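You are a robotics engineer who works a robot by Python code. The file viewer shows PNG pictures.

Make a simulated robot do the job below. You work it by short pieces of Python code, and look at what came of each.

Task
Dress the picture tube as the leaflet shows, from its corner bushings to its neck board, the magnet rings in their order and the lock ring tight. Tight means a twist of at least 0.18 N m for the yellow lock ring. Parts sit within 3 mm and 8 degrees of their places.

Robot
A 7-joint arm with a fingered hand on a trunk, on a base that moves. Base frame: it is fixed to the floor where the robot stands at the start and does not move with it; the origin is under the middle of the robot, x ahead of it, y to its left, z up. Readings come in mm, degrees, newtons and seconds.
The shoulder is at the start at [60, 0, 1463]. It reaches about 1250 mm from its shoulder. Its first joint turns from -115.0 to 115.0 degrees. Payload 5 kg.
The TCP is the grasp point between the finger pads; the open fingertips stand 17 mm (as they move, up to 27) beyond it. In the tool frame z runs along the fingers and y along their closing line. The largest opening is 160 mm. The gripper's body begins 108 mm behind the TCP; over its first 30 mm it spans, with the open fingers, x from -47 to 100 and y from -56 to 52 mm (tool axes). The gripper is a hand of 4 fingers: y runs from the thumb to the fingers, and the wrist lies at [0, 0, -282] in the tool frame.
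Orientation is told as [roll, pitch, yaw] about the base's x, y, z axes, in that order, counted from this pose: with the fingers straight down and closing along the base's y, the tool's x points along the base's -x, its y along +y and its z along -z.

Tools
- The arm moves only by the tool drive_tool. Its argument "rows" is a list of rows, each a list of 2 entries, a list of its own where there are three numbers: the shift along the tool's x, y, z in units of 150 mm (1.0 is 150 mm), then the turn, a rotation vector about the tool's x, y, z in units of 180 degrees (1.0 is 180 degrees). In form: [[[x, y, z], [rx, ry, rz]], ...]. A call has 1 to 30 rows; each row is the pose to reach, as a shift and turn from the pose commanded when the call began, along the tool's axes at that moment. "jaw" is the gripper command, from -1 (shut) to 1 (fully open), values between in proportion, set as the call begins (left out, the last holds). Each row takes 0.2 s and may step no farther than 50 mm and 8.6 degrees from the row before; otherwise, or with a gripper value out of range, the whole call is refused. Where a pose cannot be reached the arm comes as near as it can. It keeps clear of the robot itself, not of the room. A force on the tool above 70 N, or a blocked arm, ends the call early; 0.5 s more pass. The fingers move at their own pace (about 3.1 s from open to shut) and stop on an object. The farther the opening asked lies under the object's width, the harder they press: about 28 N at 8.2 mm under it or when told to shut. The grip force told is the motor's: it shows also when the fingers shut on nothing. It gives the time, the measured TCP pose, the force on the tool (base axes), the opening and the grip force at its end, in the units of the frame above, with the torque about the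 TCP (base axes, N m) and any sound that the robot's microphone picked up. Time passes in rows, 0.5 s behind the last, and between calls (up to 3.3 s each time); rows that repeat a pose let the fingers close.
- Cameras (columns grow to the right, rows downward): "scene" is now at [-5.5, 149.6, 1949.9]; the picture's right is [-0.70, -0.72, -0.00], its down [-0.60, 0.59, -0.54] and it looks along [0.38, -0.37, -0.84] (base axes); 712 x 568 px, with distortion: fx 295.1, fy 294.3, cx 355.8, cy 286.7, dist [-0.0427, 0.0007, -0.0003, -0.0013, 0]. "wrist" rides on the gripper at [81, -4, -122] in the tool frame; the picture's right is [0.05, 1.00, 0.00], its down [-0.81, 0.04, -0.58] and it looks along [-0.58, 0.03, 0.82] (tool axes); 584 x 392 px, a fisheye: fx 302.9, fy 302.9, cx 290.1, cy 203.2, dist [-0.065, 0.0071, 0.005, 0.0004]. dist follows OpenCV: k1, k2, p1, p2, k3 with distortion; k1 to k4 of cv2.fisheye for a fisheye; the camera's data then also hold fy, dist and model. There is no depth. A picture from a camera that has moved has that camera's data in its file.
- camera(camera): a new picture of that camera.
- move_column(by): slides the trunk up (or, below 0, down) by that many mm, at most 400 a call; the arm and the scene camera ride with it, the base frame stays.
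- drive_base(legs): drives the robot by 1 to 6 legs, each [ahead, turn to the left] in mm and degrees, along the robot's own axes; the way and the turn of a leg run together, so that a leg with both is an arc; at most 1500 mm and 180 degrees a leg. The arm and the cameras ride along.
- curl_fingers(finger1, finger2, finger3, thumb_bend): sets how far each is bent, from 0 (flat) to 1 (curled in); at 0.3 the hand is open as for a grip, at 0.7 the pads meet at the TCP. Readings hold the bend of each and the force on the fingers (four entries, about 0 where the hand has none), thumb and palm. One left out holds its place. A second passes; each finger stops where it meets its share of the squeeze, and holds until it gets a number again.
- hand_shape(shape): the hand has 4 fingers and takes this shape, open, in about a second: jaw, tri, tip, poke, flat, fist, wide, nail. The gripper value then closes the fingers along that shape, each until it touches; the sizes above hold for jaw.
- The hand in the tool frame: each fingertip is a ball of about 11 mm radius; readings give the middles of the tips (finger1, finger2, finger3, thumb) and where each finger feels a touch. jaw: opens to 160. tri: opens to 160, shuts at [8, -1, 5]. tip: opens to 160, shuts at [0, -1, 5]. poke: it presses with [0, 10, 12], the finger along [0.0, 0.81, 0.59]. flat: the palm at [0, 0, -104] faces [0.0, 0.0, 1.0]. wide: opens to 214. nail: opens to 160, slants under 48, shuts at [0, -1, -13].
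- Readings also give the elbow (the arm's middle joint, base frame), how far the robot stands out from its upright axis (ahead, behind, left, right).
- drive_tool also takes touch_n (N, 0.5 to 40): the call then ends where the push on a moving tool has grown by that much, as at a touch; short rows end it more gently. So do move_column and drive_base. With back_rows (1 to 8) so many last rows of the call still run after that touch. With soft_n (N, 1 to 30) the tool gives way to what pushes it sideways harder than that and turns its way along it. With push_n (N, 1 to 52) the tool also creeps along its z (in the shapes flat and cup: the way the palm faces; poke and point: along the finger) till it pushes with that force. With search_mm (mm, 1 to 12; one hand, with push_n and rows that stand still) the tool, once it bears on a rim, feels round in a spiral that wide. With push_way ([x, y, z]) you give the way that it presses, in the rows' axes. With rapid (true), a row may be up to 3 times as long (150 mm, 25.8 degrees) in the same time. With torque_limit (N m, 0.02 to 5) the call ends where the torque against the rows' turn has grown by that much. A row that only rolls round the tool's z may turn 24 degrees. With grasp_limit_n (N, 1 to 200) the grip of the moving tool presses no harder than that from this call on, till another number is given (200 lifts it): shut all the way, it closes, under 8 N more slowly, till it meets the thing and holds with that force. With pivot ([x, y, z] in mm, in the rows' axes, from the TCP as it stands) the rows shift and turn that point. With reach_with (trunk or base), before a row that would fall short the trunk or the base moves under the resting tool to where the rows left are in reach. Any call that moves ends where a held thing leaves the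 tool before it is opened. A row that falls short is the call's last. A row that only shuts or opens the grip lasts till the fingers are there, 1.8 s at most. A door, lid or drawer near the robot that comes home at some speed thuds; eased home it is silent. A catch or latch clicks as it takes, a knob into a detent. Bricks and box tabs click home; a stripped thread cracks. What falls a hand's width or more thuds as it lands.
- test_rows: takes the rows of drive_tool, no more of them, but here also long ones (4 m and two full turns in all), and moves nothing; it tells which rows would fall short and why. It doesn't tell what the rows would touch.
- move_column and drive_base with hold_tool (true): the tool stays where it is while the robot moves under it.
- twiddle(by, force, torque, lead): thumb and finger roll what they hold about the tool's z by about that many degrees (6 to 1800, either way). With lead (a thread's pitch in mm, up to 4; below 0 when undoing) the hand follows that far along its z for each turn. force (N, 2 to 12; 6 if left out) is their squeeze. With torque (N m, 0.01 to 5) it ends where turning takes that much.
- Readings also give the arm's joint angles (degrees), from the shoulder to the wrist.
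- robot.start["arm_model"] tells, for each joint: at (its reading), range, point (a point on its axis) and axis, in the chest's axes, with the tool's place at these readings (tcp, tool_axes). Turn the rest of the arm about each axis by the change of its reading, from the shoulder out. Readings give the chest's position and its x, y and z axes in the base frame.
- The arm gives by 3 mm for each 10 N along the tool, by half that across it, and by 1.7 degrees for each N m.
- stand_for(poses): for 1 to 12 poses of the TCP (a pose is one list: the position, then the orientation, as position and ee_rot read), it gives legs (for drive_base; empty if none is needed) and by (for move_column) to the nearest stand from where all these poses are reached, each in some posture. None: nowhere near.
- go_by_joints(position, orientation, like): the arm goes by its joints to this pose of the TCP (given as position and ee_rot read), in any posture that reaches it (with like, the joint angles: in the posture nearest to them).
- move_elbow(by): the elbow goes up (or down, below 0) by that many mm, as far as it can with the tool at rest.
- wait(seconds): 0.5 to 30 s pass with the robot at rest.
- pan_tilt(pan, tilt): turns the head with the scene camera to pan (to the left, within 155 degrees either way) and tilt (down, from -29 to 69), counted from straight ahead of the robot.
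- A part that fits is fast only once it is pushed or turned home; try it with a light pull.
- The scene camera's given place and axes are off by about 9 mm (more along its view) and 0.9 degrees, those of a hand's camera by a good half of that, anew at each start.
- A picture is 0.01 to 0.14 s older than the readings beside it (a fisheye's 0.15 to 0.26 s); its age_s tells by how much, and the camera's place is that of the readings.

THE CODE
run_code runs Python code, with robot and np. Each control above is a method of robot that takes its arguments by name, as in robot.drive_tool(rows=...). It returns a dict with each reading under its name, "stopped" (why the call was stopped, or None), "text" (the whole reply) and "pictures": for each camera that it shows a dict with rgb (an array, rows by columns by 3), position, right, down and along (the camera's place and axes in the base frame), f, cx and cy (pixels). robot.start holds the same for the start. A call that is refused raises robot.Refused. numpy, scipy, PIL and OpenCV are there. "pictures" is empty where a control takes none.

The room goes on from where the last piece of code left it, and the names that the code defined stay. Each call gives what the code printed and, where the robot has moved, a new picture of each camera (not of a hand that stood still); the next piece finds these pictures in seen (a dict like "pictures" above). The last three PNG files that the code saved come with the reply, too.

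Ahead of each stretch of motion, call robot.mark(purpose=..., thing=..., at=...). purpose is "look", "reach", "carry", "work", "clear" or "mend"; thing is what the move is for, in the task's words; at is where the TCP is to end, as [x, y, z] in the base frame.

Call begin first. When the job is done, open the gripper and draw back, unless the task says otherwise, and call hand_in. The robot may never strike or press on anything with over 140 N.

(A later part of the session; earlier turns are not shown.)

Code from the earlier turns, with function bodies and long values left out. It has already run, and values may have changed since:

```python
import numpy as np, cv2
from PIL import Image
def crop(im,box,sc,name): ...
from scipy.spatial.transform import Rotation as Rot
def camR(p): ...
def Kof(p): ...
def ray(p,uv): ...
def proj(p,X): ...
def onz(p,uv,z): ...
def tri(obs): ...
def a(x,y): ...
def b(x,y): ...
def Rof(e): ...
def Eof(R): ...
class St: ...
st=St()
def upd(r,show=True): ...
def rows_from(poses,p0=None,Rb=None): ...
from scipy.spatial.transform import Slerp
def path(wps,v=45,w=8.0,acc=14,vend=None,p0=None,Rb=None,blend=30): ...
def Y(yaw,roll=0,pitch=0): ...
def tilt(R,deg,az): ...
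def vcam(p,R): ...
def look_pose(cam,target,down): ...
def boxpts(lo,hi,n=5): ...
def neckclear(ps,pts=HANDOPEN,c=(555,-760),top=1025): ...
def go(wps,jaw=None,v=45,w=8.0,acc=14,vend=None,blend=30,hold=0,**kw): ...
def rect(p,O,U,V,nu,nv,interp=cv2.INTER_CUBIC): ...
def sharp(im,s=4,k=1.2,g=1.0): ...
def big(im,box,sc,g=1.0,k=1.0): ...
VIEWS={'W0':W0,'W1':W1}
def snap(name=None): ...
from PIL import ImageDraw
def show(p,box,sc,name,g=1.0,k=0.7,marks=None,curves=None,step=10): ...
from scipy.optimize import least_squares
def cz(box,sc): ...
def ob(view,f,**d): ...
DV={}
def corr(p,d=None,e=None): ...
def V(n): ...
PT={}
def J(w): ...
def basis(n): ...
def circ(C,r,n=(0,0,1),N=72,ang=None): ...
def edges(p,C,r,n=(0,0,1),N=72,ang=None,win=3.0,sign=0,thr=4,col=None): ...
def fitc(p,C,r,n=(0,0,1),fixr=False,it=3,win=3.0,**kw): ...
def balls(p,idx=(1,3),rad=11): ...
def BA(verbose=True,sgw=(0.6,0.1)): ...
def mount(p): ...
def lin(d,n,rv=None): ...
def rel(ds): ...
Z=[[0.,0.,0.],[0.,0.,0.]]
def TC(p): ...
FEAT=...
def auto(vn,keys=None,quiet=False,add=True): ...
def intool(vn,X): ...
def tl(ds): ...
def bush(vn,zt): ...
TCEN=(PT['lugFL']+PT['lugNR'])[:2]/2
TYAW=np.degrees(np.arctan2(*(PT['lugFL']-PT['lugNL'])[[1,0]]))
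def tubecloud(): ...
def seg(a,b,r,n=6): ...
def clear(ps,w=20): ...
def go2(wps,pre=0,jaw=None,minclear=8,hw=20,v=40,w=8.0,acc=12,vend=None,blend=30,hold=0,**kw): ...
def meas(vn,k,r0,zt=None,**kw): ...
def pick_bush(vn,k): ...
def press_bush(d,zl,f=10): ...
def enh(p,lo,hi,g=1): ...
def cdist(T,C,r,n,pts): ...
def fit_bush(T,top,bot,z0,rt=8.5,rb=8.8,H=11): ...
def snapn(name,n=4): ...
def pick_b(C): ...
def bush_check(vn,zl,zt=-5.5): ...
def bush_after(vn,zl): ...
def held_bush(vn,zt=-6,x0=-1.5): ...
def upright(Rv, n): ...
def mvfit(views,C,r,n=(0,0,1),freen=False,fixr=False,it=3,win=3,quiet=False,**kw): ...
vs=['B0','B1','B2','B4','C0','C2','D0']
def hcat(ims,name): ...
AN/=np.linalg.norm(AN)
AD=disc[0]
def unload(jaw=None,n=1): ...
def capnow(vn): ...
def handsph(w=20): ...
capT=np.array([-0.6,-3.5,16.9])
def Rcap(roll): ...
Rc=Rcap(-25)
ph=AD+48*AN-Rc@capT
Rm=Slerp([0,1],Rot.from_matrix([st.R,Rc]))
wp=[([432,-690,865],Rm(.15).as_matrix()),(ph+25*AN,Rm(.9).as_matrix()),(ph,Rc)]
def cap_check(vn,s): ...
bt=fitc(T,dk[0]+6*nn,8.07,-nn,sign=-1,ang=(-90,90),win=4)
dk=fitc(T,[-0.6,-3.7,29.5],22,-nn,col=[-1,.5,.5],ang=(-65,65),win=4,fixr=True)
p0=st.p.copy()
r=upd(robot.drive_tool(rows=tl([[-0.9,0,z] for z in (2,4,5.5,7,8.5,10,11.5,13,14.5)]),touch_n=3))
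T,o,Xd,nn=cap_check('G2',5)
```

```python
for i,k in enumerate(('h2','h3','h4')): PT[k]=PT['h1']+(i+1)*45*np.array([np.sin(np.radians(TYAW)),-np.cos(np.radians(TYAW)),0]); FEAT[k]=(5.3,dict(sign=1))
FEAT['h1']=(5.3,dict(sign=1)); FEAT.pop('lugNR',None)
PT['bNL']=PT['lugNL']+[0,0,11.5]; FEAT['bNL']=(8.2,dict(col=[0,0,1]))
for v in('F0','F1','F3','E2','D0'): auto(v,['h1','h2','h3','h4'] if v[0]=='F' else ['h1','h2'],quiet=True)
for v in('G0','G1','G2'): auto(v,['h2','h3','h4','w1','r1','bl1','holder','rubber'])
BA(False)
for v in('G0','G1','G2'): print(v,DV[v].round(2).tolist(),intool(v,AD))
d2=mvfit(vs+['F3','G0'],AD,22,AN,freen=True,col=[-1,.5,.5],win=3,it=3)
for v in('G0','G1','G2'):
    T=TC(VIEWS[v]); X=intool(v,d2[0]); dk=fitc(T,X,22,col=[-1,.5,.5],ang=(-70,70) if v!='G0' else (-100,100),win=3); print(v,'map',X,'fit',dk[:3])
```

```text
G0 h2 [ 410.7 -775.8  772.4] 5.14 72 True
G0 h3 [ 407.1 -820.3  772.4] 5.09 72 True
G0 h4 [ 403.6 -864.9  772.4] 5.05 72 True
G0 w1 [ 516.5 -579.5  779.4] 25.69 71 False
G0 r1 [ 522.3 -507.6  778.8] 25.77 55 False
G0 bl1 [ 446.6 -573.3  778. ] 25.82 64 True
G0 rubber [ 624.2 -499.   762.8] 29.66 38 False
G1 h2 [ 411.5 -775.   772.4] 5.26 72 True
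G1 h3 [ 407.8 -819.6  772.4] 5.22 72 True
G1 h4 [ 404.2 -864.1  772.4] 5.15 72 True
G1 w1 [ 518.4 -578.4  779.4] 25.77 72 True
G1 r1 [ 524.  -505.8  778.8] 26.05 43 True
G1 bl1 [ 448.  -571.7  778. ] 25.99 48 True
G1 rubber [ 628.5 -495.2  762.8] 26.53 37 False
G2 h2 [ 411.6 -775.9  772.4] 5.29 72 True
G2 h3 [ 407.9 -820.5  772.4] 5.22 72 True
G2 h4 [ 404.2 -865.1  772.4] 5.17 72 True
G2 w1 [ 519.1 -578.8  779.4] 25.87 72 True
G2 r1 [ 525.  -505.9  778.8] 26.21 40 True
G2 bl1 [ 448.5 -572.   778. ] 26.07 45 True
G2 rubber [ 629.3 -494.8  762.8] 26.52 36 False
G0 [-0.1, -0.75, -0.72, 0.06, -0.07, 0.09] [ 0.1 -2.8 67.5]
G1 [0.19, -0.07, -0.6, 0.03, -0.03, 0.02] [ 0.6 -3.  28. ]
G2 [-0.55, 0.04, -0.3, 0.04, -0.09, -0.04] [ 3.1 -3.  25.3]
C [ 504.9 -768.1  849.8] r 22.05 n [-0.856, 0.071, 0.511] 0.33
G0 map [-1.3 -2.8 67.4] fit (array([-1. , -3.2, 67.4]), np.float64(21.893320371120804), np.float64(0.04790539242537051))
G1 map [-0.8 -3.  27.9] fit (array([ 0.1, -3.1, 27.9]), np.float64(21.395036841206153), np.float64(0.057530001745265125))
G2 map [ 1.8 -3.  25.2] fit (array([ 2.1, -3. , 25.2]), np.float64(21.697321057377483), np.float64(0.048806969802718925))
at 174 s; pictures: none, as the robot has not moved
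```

```python
AD=d2[0]; AN=d2[2]
p0=st.p.copy()
r=upd(robot.drive_tool(rows=tl([[0.6,0.1,-1.5],[2.0,0.3,-1.5]]+[[2.0,0.3,z] for z in (-.5,.5,1.5,2.5,3.5,4.5,5.5,6.5,7.5,8.5,9.5)]),touch_n=4)); print(st.R.T@(st.p-p0),st.R.T@r['ft_force'],r['finger forces'])
def cap2(vn):
    snapn(vn); auto(vn,['h2','h3','h4','w1','r1','bl1'],quiet=True); BA(False); T=TC(VIEWS[vn]); o=fitc(T,capT,21.4,col=[-1,1,0],ang=(-85,85),fixr=True); X=intool(vn,AD)
    dk=fitc(T,X,22,col=[-1,.5,.5],ang=(-50,50),win=2,fixr=True); print('cap',o[0],'map',X,'fit',dk[0]); show(enh(T,5,170,.8),(240,120,365,230),7,'a.png',curves=[o[3],proj(T,circ(X,22,N=50))])
cap2('G3')
```

```text
t 176.4 p [489.8, -770.6, 861.6] e [35.0, 51.1, -142.0] F [0.1, 0.2, 0.8] T [-0.02, -0.01, 0.01] w 5.8 g 11.7 stop stopped in row 11: the force on the tool changed by as much as was asked; the commanded pose now lies on the row's line, as far along as the tool got
[2.5 1.  6.1] [ 0.7  0.1 -0.3] [0.1, 10.8, 0.1, 0.0, 10.8, 0.0]
cap [ 0.7 -2.9 16.9] map [-0.4 -3.  20.3] fit [-1.3 -2.8 20.3]
at 176 s; pictures: scene, wrist, a.png
```

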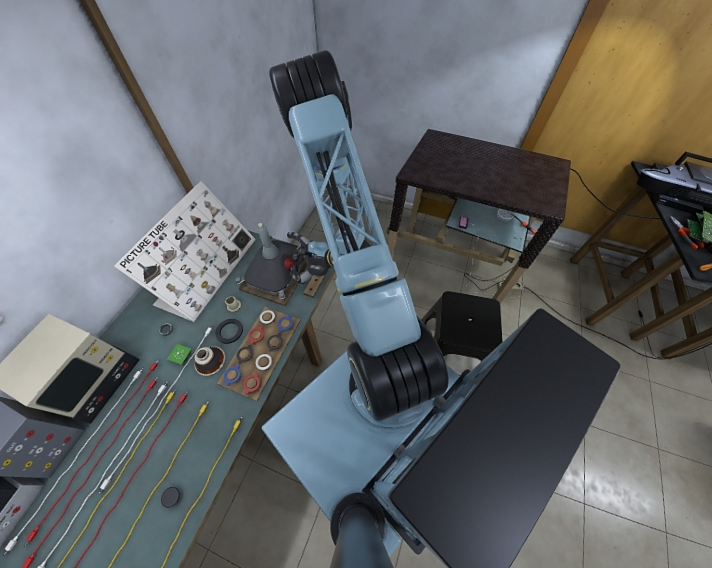

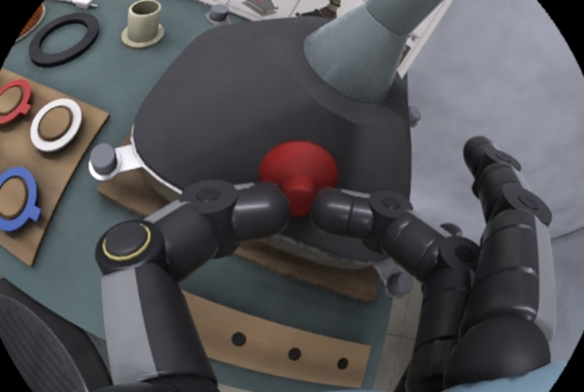

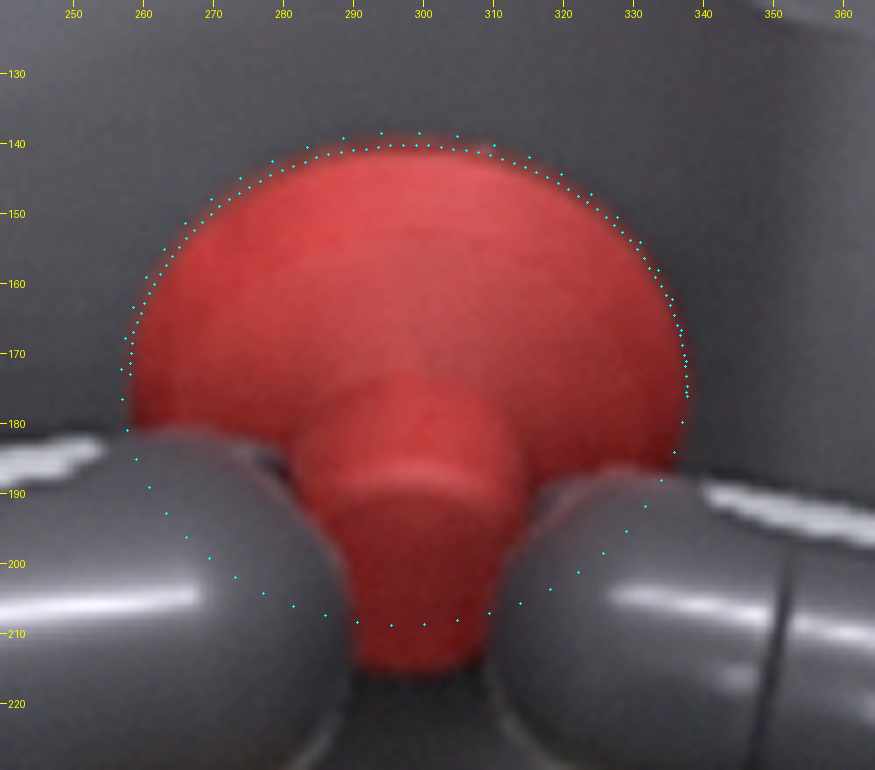

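```python
p0=st.p.copy()
r=upd(robot.drive_tool(rows=[Z]*9,push_n=16)); print(st.R.T@(st.p-p0),st.R.T@r['ft_force'],r['finger forces'],r.get('touch'),[l for l in r['text'].split('\n') if 'sound' in l])
cap2('G4')
```

```text
t 178.3 p [488.8, -770.6, 860.6] e [34.9, 50.9, -142.0] F [-12.6, 3.2, 7.9] T [0.06, 0.02, 0.07] w 8.4 g 11.2 stop None
[-1.3 -0.5 -0.3] [  1.1  -2.  -15. ] [0.0, 15.4, 0.0, 0.1, 17.1, 0.0] [None, [0.6, 5.0, -3.6], None, [-2.0, -10.9, -2.6]] []
cap [ 0.2 -2.6 16.9] map [-0.  -3.1 19.4] fit [-1.5 -2.6 19.4]
at 178 s; pictures: scene, wrist, a.png
```

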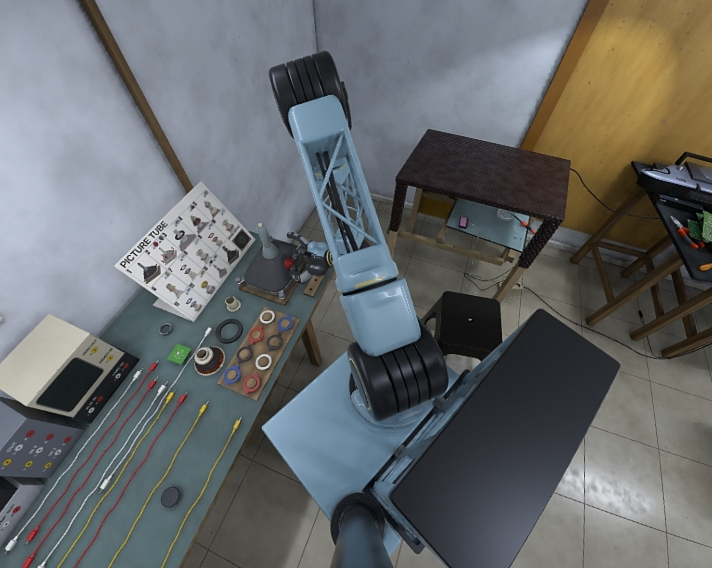

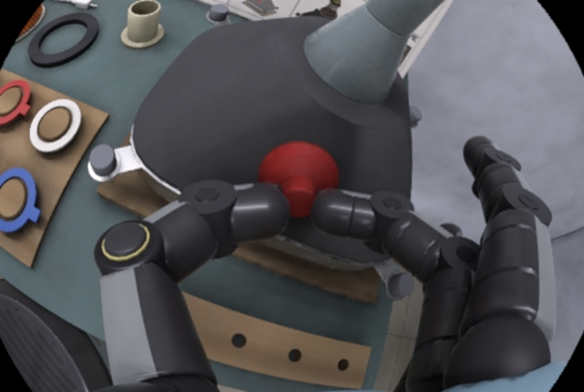

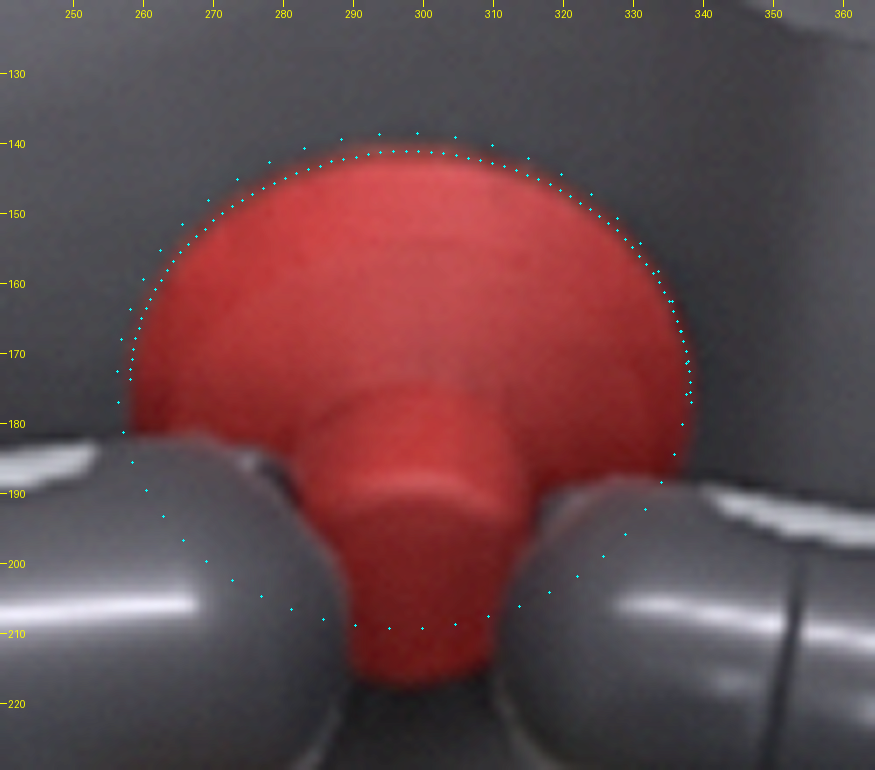

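```python
p0=st.p.copy()
r=upd(robot.drive_tool(rows=tl([[0,0,-2.5],[0,0,-5],[0,0,-5]]))); print(st.R.T@(st.p-p0),st.R.T@r['ft_force'])
Fz=(st.R.T@r['ft_force'])[2]; dz=-(2.5-Fz)*0.35
r=upd(robot.drive_tool(rows=tl([[0,0,dz]]*3))); print(st.R.T@(st.p-p0),st.R.T@r['ft_force'],st.R.T@r['mean force'] if 'mean force' in r else '',r.get('touch'))
cap2('G5')
```

```text
t 179.0 p [488.6, -770.6, 860.8] e [34.9, 50.9, -142.0] F [-6.9, 1.3, 3.3] T [0.06, 0.05, 0.07] w 8.0 g 11.1 stop None
[ 0.1  0.  -0.3] [-0.4 -1.1 -7.7]
t 179.7 p [488.7, -770.0, 862.1] e [35.0, 50.9, -142.0] F [0.1, 1.1, 1.2] T [0.01, 0.01, -0.02] w 6.5 g 10.9 stop None
[ 1.3 -0.  -0.9] [ 1.4 -0.6 -0.6] [ 0.9 -1.4  0.1] [None, [-0.6, 5.4, -2.4], None, [-2.2, -12.1, -0.9]]
cap [ 0.4 -2.9 16.9] map [-0.8 -3.  20.8] fit [-1.8 -2.8 20.8]
at 180 s; pictures: scene, wrist, a.png
```

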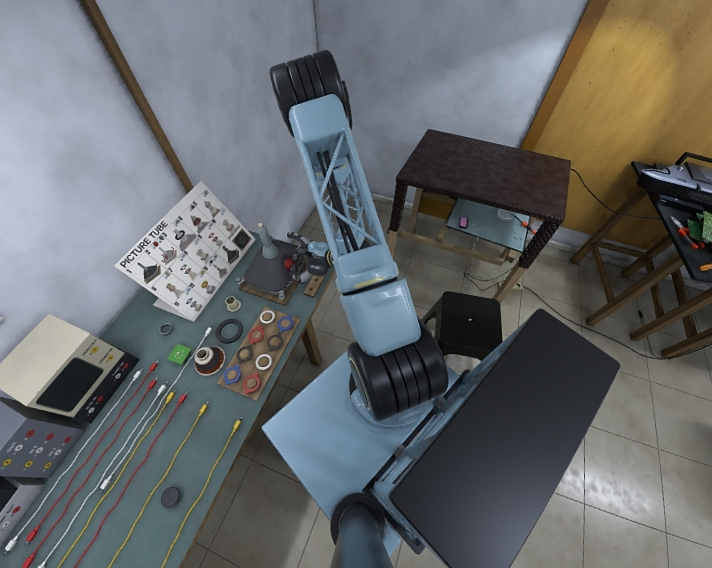

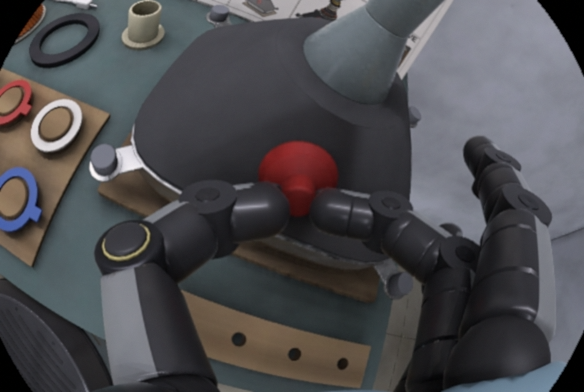

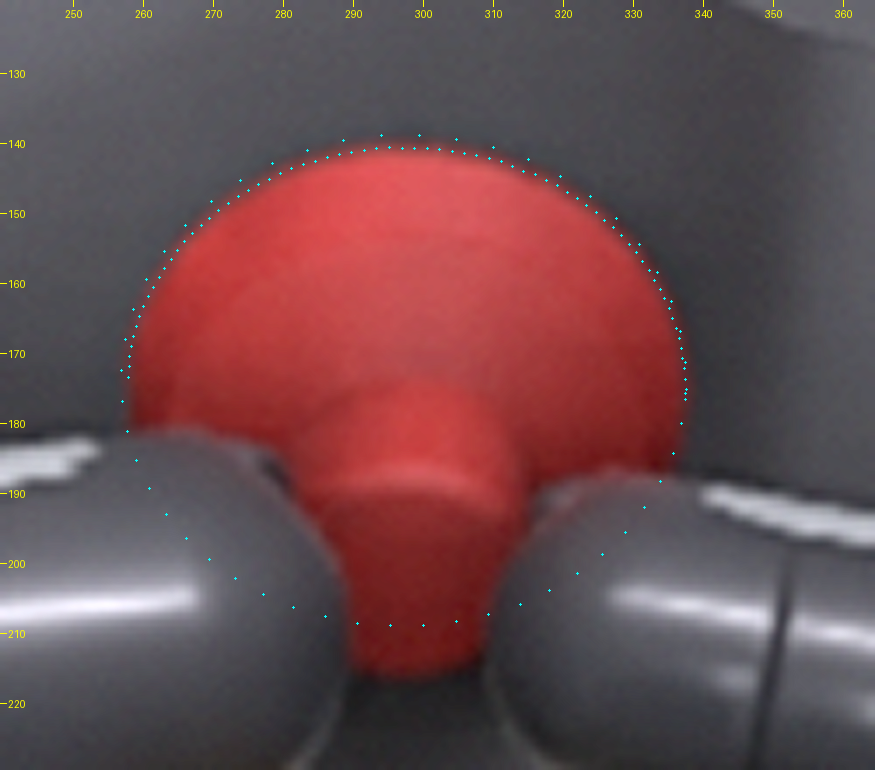

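```python
p0=st.p.copy()
r=upd(robot.drive_tool(rows=tl([[0,0,-1.5]]+[[0,0,-3]]*3))); print(st.R.T@(st.p-p0),st.R.T@r['ft_force'],st.R.T@r['mean force'] if 'mean force' in r else '',r.get('touch'))
cap2('G6')
```

```text
t 180.6 p [488.7, -769.9, 861.4] e [35.0, 50.9, -142.1] F [4.1, -0.2, -2.1] T [0.0, -0.02, -0.02] w 5.0 g 11.0 stop None
[-0.5 -0.3  0.4] [0.3 0.  4.6] [ 0.2 -0.1  4.8] [None, [-0.6, 5.0, -0.7], None, [-2.2, -10.9, -1.5]]
cap [ 0.7 -2.9 16.9] map [-0.7 -2.8 21.7] fit [-1.8 -2.7 21.7]
at 181 s; pictures: scene, wrist, a.png
```

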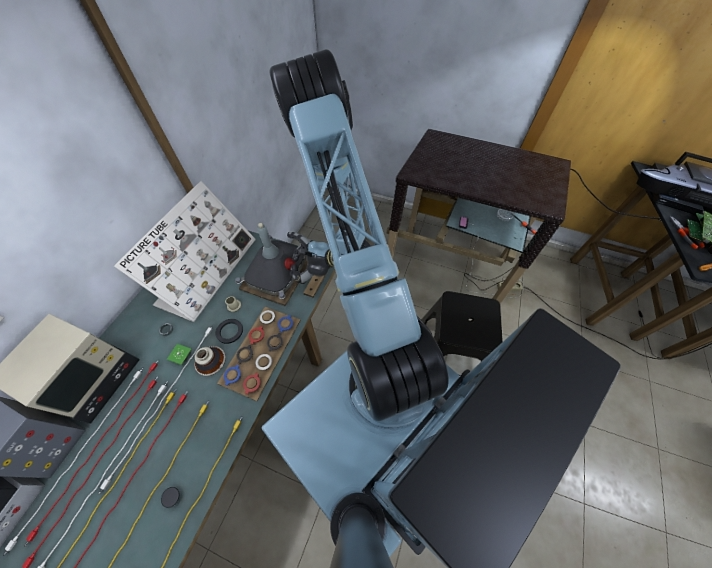

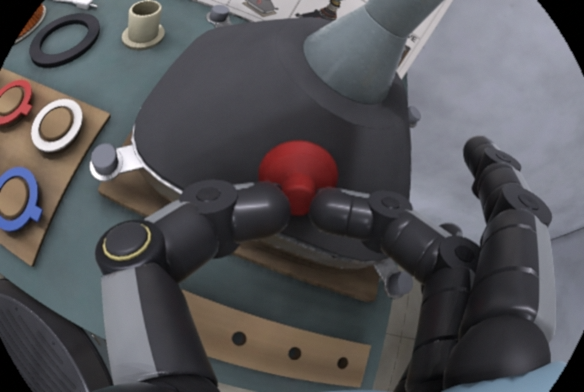

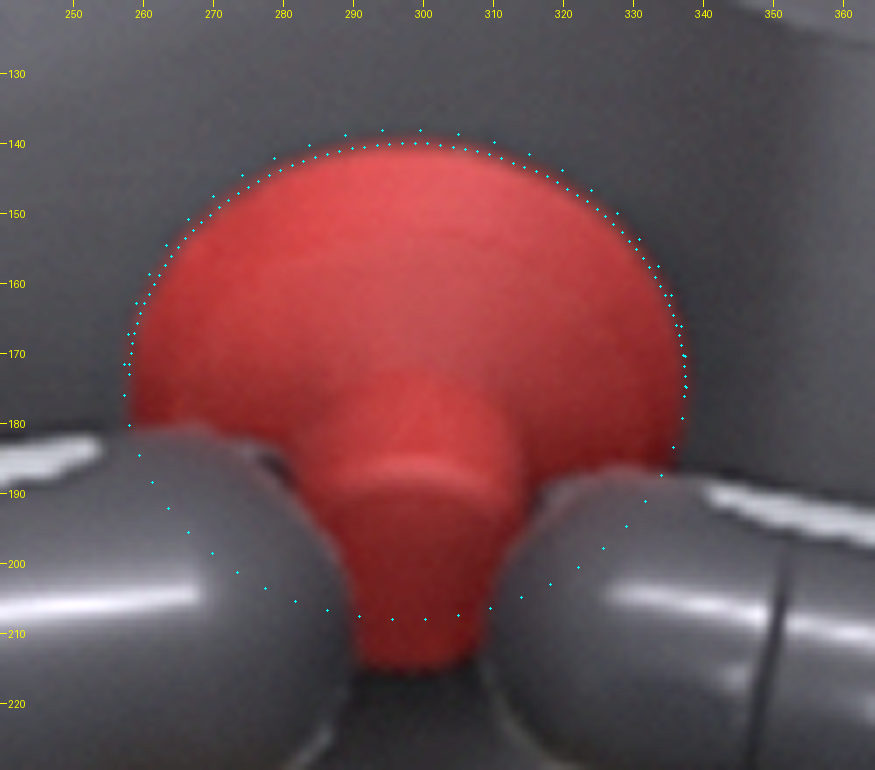

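```python
def views_of(X,names=None,maxd=420):
    o=[]
    for v in names or VIEWS:
        p=VIEWS[v]
        if p['model']!='fisheye' or v not in DV: continue
        uv=proj(V(v),X); d=np.linalg.norm(X-p['position'])
        if 20<uv[0]<564 and 20<uv[1]<200 and np.hypot(uv[0]-290,uv[1]-203)<300 and d<maxd: o.append(v)
    return o
print(PT['rubber'],views_of(PT['rubber']))
ims=[]
for v in('C8','C12','B6','G0'):
    p=V(v); uv=proj(p,PT['rubber']); ims.append(show(enh(p,10,140,.8),(uv[0]-55,uv[1]-60,uv[0]+55,uv[1]+60),4,None))
hcat(ims,'a.png')
print(PT['yoke'])
ims=[]
for v,h,sc in(('A1',35,6),('S2',20,10),('B5',55,4),('C12',55,4)):
    p=V(v); uv=proj(p,PT['yoke']-[0,0,30]); ims.append(show(enh(p,10,220,.8),(uv[0]-h,uv[1]-h,uv[0]+h,uv[1]+h),sc,None))
hcat(ims,'b.png')
```

```text
[ 630.1 -494.1  760.9] ['B0', 'B5', 'B6', 'B7', 'B8', 'B9', 'C8', 'C9', 'C10', 'C11', 'C12', 'C13', 'C14', 'C15', 'C16', 'G0', 'G1', 'G2', 'G3', 'G4', 'G5', 'G6']
[ 641.2 -379.   823.8]
at 181 s; pictures: a.png, b.png
```

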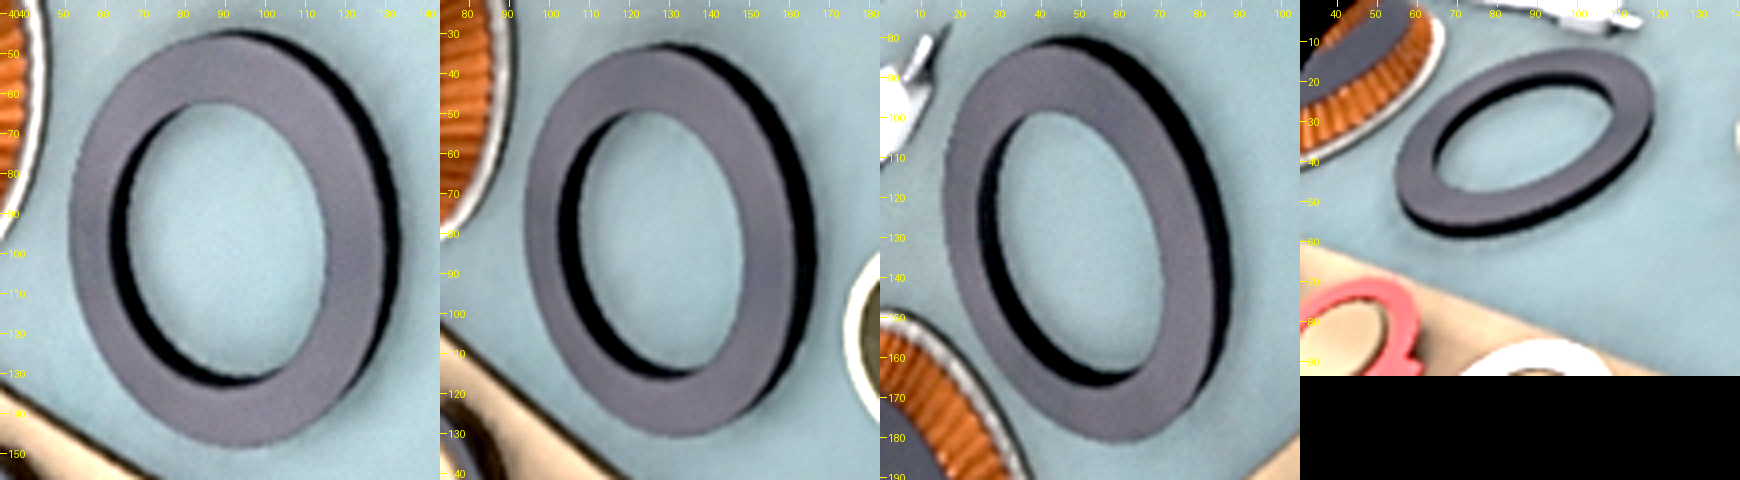

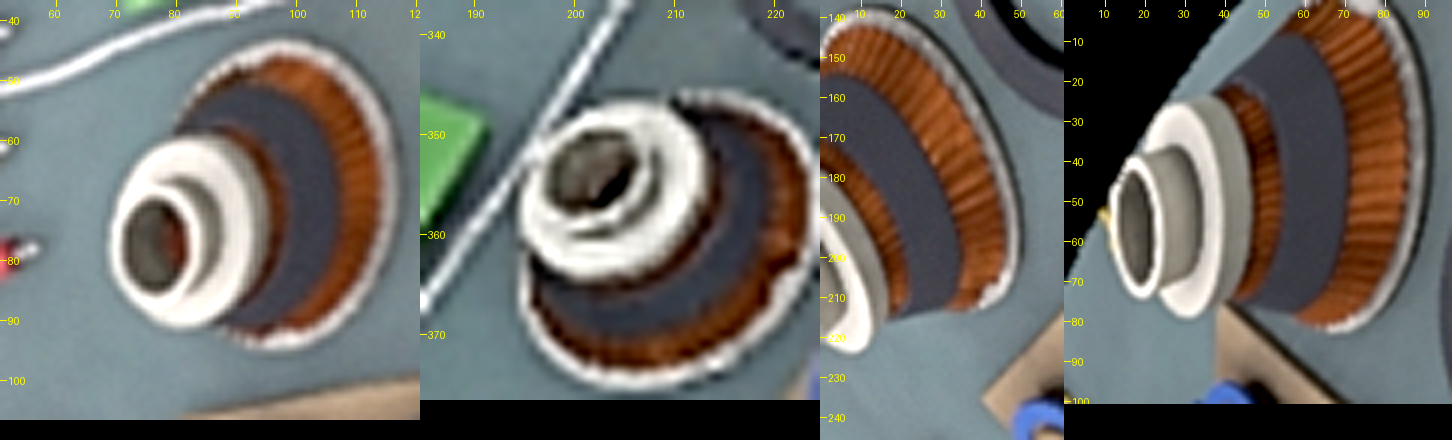

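```python
def arc(p,C,side,half=75):
    d=p['position']-C; az=np.degrees(np.arctan2(d[1],d[0]))+(180 if side=='far' else 0); return (az-half,az+half)
def mv2(views,C,arcs,it=3,win=3,name='',fixxy=False):
    """coaxial circles: arcs=[(r,z,side,half,kw,share)], radii/heights given as dict keys; returns fitted dict"""
    prm=dict(arcs[0]); keys=list(prm); P={v:V(v) for v in views}; C=np.array(C[:2],float)
    for k in range(it):
        D=[]
        for rk,zk,side,half,kw in arcs[1:]:
            for v,p in P.items():
                X=np.r_[C,prm[zk]]; E=edges(p,X,prm[rk],ang=arc(p,X,side,half),N=40,win=win if k==0 else 1.8,**kw)
                if len(E)>5: D.append((rk,zk,p['position'],ray(p,E)))
        def f(x):
            q=dict(zip(keys,x[2:])); o=[]
            for rk,zk,O,d in D:
                t=(q[zk]-O[2])/d[:,2]; e=(O+d*t[:,None])[:,:2]-x[:2]; rad=np.linalg.norm(e,axis=1); e3=np.c_[e/rad[:,None],np.zeros(len(e))]
                m=np.cross(np.cross([0,0,1.],e3),d); m/=np.linalg.norm(m,axis=1)[:,None]; o.append((rad-q[rk])*abs((m*e3).sum(1))*303/t)
            return np.r_[np.concatenate(o),0.02*(x-x0),(x[:2]-C)*(50 if fixxy else 0)]
        x0=np.r_[C,[prm[q] for q in keys]]; so=least_squares(f,x0,loss='cauchy',f_scale=.5); C=so.x[:2]; prm=dict(zip(keys,so.x[2:]))
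    print(name,C,{k:round(float(v),1) for k,v in prm.items()},'res',np.median(abs(so.fun)).round(2)); return C,prm
RUB=mv2(['B0','B5','B6','C8','C9','C12','C15','G0','G1','A1'],PT['rubber'],[dict(ro=42,ri=29,zt=765,zb=758),('ro','zt','far',80,dict(sign=1)),('ro','zt','near',50,dict(sign=-1)),('ro','zb','near',60,dict(sign=1)),('ri','zt','near',75,dict(sign=-1)),('ri','zt','far',50,dict(sign=1)),('ri','zb','far',55,dict(sign=-1))],name='rubber',win=2.5)
ims=[]
for v,h,sc in(('A1',70,4),('G0',70,4),('G3',70,4)):
    p=V(v); uv=proj(p,np.r_[TCEN,900 if v=='A1' else 880]); ims.append(show(enh(p,10,160,.8),(uv[0]-h,uv[1]-h,uv[0]+h,uv[1]+h),sc,None,curves=[proj(p,circ(np.r_[TCEN,z],r_,N=40)) for r_,z in((29,878),(43,878),(14.5,915),(14.5,1010))]))
hcat(ims,'a.png')
```

```text
rubber [ 630.9 -493.2] {'ro': 45.9, 'ri': 31.5, 'zt': 766.9, 'zb': 759.5} res 0.17
at 181 s; pictures: a.png
```

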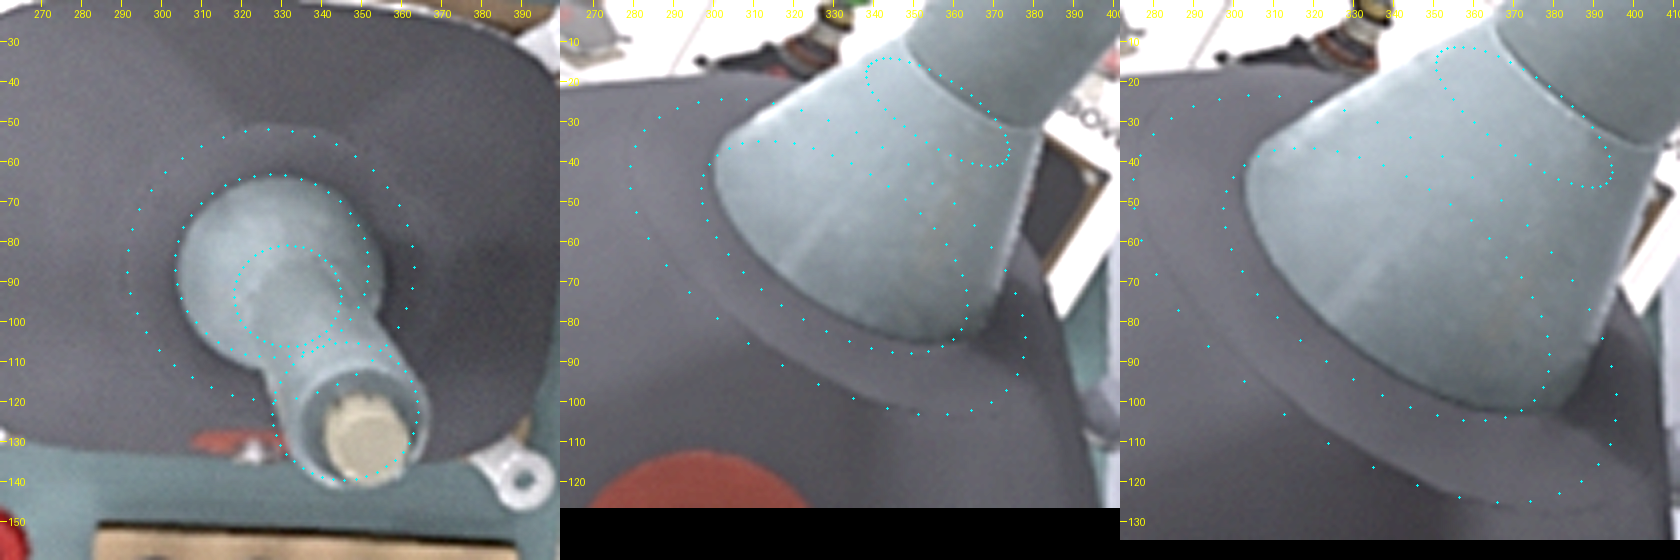

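```python
p0=st.p.copy()
r=upd(robot.drive_tool(rows=tl([[0,0,z] for z in (3,6,9,12,15,18,20,20,20)]),touch_n=32)); print(st.R.T@(st.p-p0),st.R.T@r['ft_force'],r['finger forces'],r.get('touch'),[l for l in r['text'].split('\n') if 'sound' in l])
cap2('G7')
T=TC(VIEWS['G7']); show(enh(T,5,170,.8),(240,120,365,240),7,'a.png',curves=[proj(T,circ(intool('G7',AD),22,N=50))])
```

```text
t 182.6 p [493.5, -770.0, 859.3] e [34.8, 50.9, -142.3] F [-21.6, 8.6, 18.4] T [0.08, 0.02, 0.02] w 12.4 g 10.6 stop None
[0.7 0.1 5.2] [  6.8  -4.6 -28.5] [0.1, 19.3, 0.0, 0.0, 26.9, 0.1] [None, [0.7, 6.0, -5.3], None, [-1.6, -10.3, -6.6]] []
cap [-0.9 -2.1 16.9] map [-0.1 -2.1 16.1] fit [-1.3 -2.1 16.1]
at 183 s; pictures: scene, wrist, a.png
```

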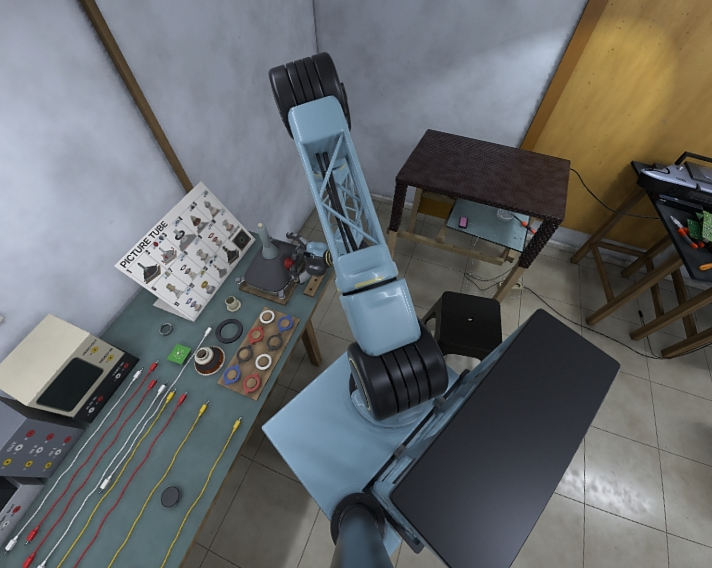

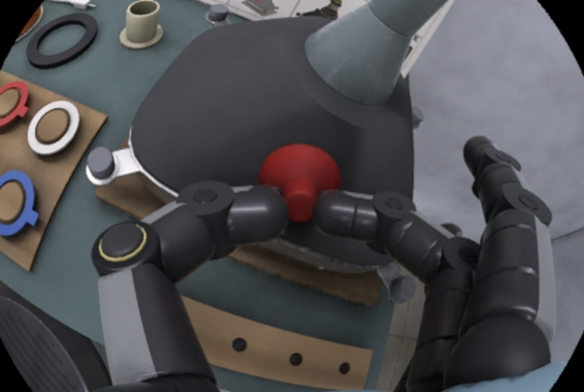

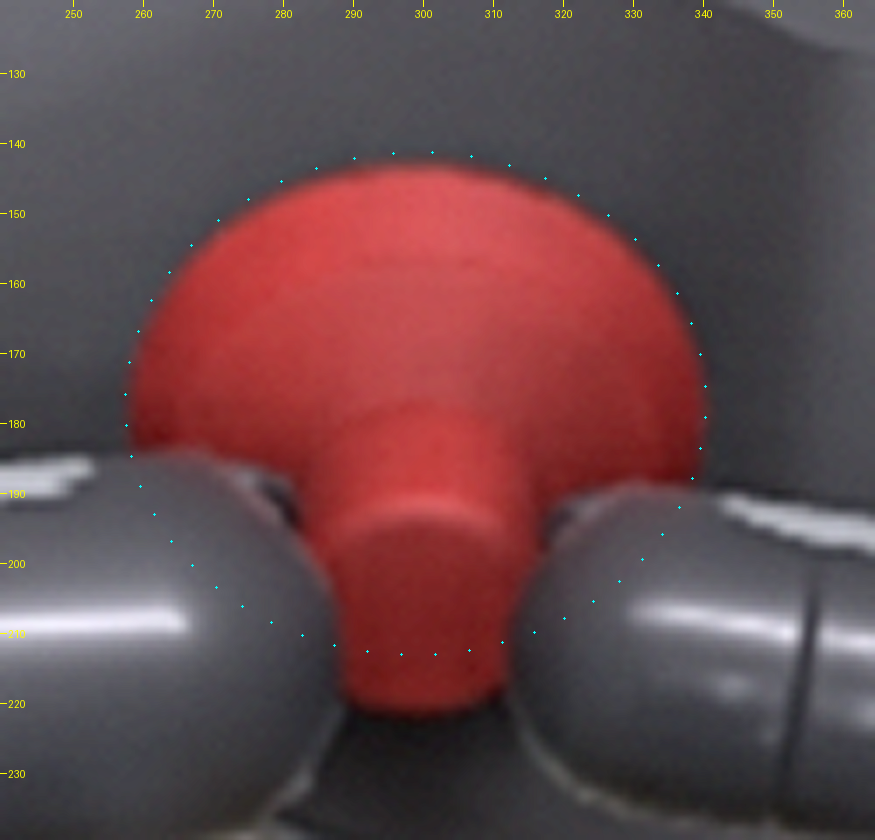

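```python
def plan(vn,x0,x1,y0,y1,z,sc,name=None,marks=(),g=.8):
    "top view: up = +x, left = +y"
    p=V(vn) if isinstance(vn,str) else vn; im=rect(p,[x1,y1,z],[0,-1/sc,0],[-1/sc,0,0],int((y1-y0)*sc),int((x1-x0)*sc))
    I=Image.fromarray((255*(im/255.)**g).astype(np.uint8)); D=ImageDraw.Draw(I)
    for x in range(int(x0)//20*20+20,int(x1),20): D.text((2,(x1-x)*sc-5),str(x),fill='yellow'); D.line([24,(x1-x)*sc,30,(x1-x)*sc],fill='yellow')
    for y in range(int(y0)//20*20+20,int(y1),20): D.text(((y1-y)*sc-12,2),str(y),fill='yellow'); D.line([(y1-y)*sc,14,(y1-y)*sc,20],fill='yellow')
    for x,y,r_ in marks: D.ellipse([(y1-y-r_)*sc,(x1-x-r_)*sc,(y1-y+r_)*sc,(x1-x+r_)*sc],outline='cyan')
    if name: I.save(name)
    return I
RC=RUB[0]
def fm(c,psi,rf,rt):
    R=Y(psi); return [(*(np.r_[c,0]+R@np.array(q))[:2],rr) for q,rr in(([30,rf,0],10.5),([0,rf,0],10.5),([-30,rf,0],10.5),([0,-rt,0],13))]
plan('A1',500,790,-640,-290,762,3,'a.png',fm(RC,150,61,63))
CONE=mv2(['A0','A1','G0','G1','G3','G5','B0'],TCEN,[dict(rb=30,zb=881,rn=14.7,zn=922,rs=46),('rb','zb','near',75,dict(sign=-1)),('rs','zb','near',45,dict(thr=1.5))],win=4,name='cone')
```

```text
cone [ 571.8 -773.7] {'rb': 29.6, 'zb': 884.3, 'rn': 14.7, 'zn': 922.0, 'rs': 46.7} res 0.24
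at 183 s; pictures: a.png
```

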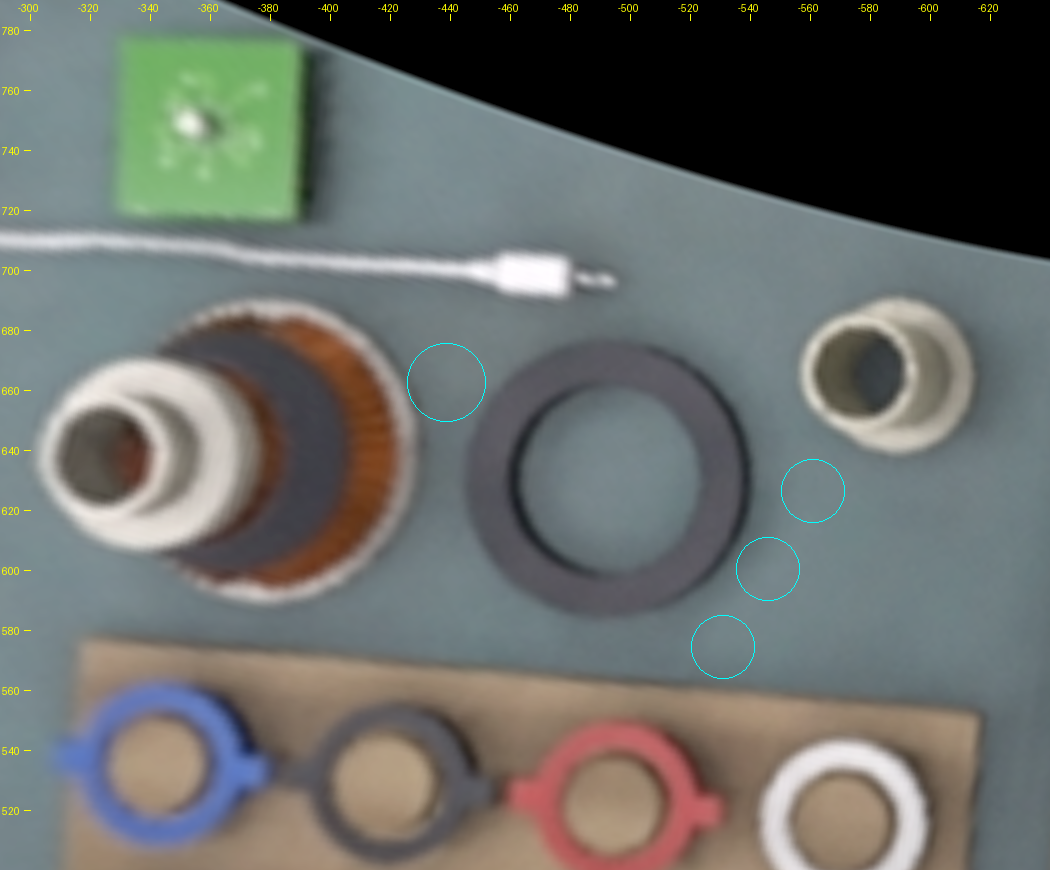

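```python
robot.mark(purpose='clear',thing='anode cap',at=[430,-740,910])
F=st.R.T@np.array(st.r['ft_force']); d=F*[0.2,0.2,0.5]
r=upd(robot.drive_tool(rows=tl([d*.6,d]))); r=unload(J(30),2)
Rv=Y(150); Rm=Slerp([0,1],Rot.from_matrix([st.R,Rv]))
wp=[(st.p+45*AN,st.R),([440,-690,925],Rm(.45).as_matrix()),([510,-570,915],Rm(.95).as_matrix())]
ps=path(wp,v=40,acc=12); print(robot.test_rows(rows=rows_from(ps))['text'][:200])
r=go2(wp,hw=30,minclear=10); snapn('H0')
```

```text
t 183.4 p [491.1, -769.3, 860.5] e [34.9, 50.8, -142.1] F [-3.4, 0.8, -5.9] T [-0.02, -0.01, 0.02] w 7.2 g 11.5 stop None
t 184.3 p [491.7, -768.9, 861.3] e [35.0, 51.0, -142.0] F [0.2, -0.1, 0.0] T [-0.02, -0.04, 0.02] w 11.3 g 0.1 stop None
every row is in reach
fingertips at the last pose, as now bent (base frame): [[492.0, -669.0, 911.0], [501.0, -584.0, 925.0], [439.0, -640.0, 908.0], [519.0, -550.0, 928.0]]
rows 13 clear (np.float64(32.3), 0, [0.0, -28.0, -14.0, 13.0])
t 187.5 p [509.3, -569.9, 913.3] e [0.0, 3.1, 152.7] F [-0.5, -0.5, -0.3] T [0.01, 0.02, -0.01] w 30.7 g 0.1 stop None
   j [4.6, 30.5, 12.0, 132.3, -23.5, 15.9, 115.6] ff [0.1, 0.0, 0.1, 0.0, 0.0, 0.0] []
at 188 s; pictures: scene, wrist
```

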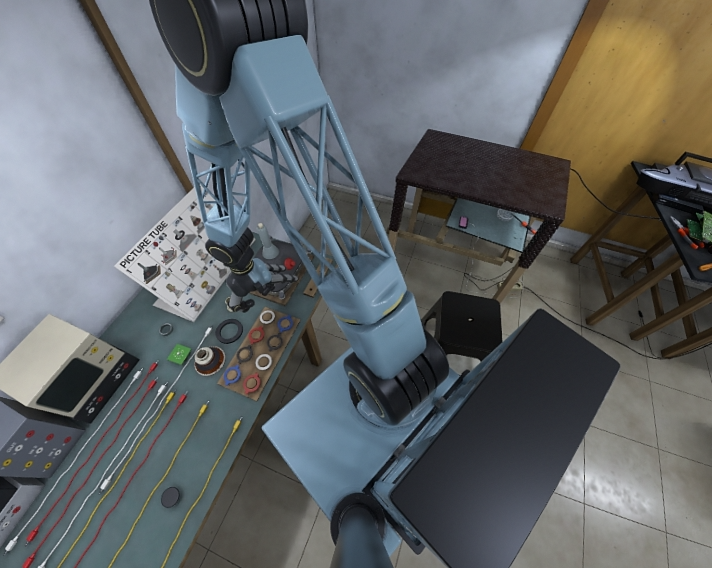

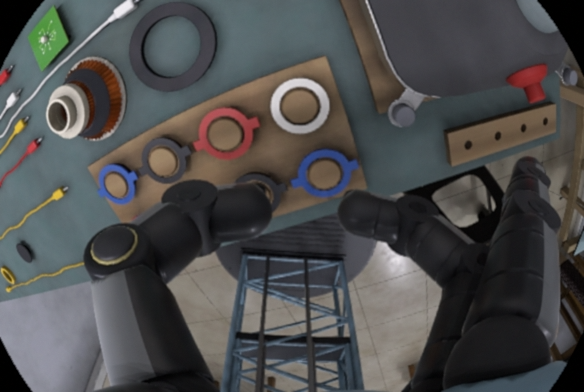

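```python
auto('H0',['w1','r1','bl1','bl2','h1','h2','h3','h4'],quiet=True); BA(False); p=V('H0'); uv=proj(p,AD)
show(p,(uv[0]-35,uv[1]-25,uv[0]+35,uv[1]+35),10,'b.png',curves=[proj(p,circ(AD+3.3*AN,21.4,AN,40)),proj(p,circ(AD+26.3*AN,8,AN,20))],g=.7)
robot.mark(purpose='reach',thing='rubber ring',at=[631,-493,786])
r=upd(robot.hand_shape(shape='jaw'))
r=go2([([628,-496,890],Y(149)),([RC[0],RC[1],835],Y(149))],jaw=J(102),v=30,acc=10,hw=100); print(r['fingertips']); snapn('H1')
auto('H1',['w1','r1','bl1','bl2','holder'],quiet=True); BA(False)
PT['rubtop']=np.r_[RC,767]; C,E=meas('H1','rubtop',31.5,sign=-1,ang=(-80,80))
T=TC(VIEWS['H1']); show(T,(140,60,460,260),4,'a.png',curves=[E],g=.7)
```

```text
t 188.4 p [509.3, -570.0, 913.2] e [-0.1, 3.1, 152.8] F [0.6, 0.1, -0.2] T [0.0, -0.04, -0.01] w 159.7 g 0.0 stop None
rows 9 clear (np.float64(47.1), 8, [30.0, 123.0, -13.0, 12.0])
t 190.7 p [632.3, -494.0, 834.6] e [0.2, 0.0, 148.6] F [0.2, 0.5, -0.8] T [-0.01, -0.04, 0.0] w 101.7 g 0.1 stop None
   j [-9.5, 45.1, 10.1, 115.8, -20.7, 20.8, 127.4] ff [0.1, 0.1, 0.0, 0.0, 0.1, 0.1] []
[[30.1, 62.0, 6.3], [0.4, 61.1, 6.0], [-29.8, 61.5, 5.6], [-0.4, -63.9, 3.7]]
rubtop tool [ 1.9  2.6 68. ] r 25.64 res 0.02 9
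at 191 s; pictures: scene, wrist, b.png, a.png
```

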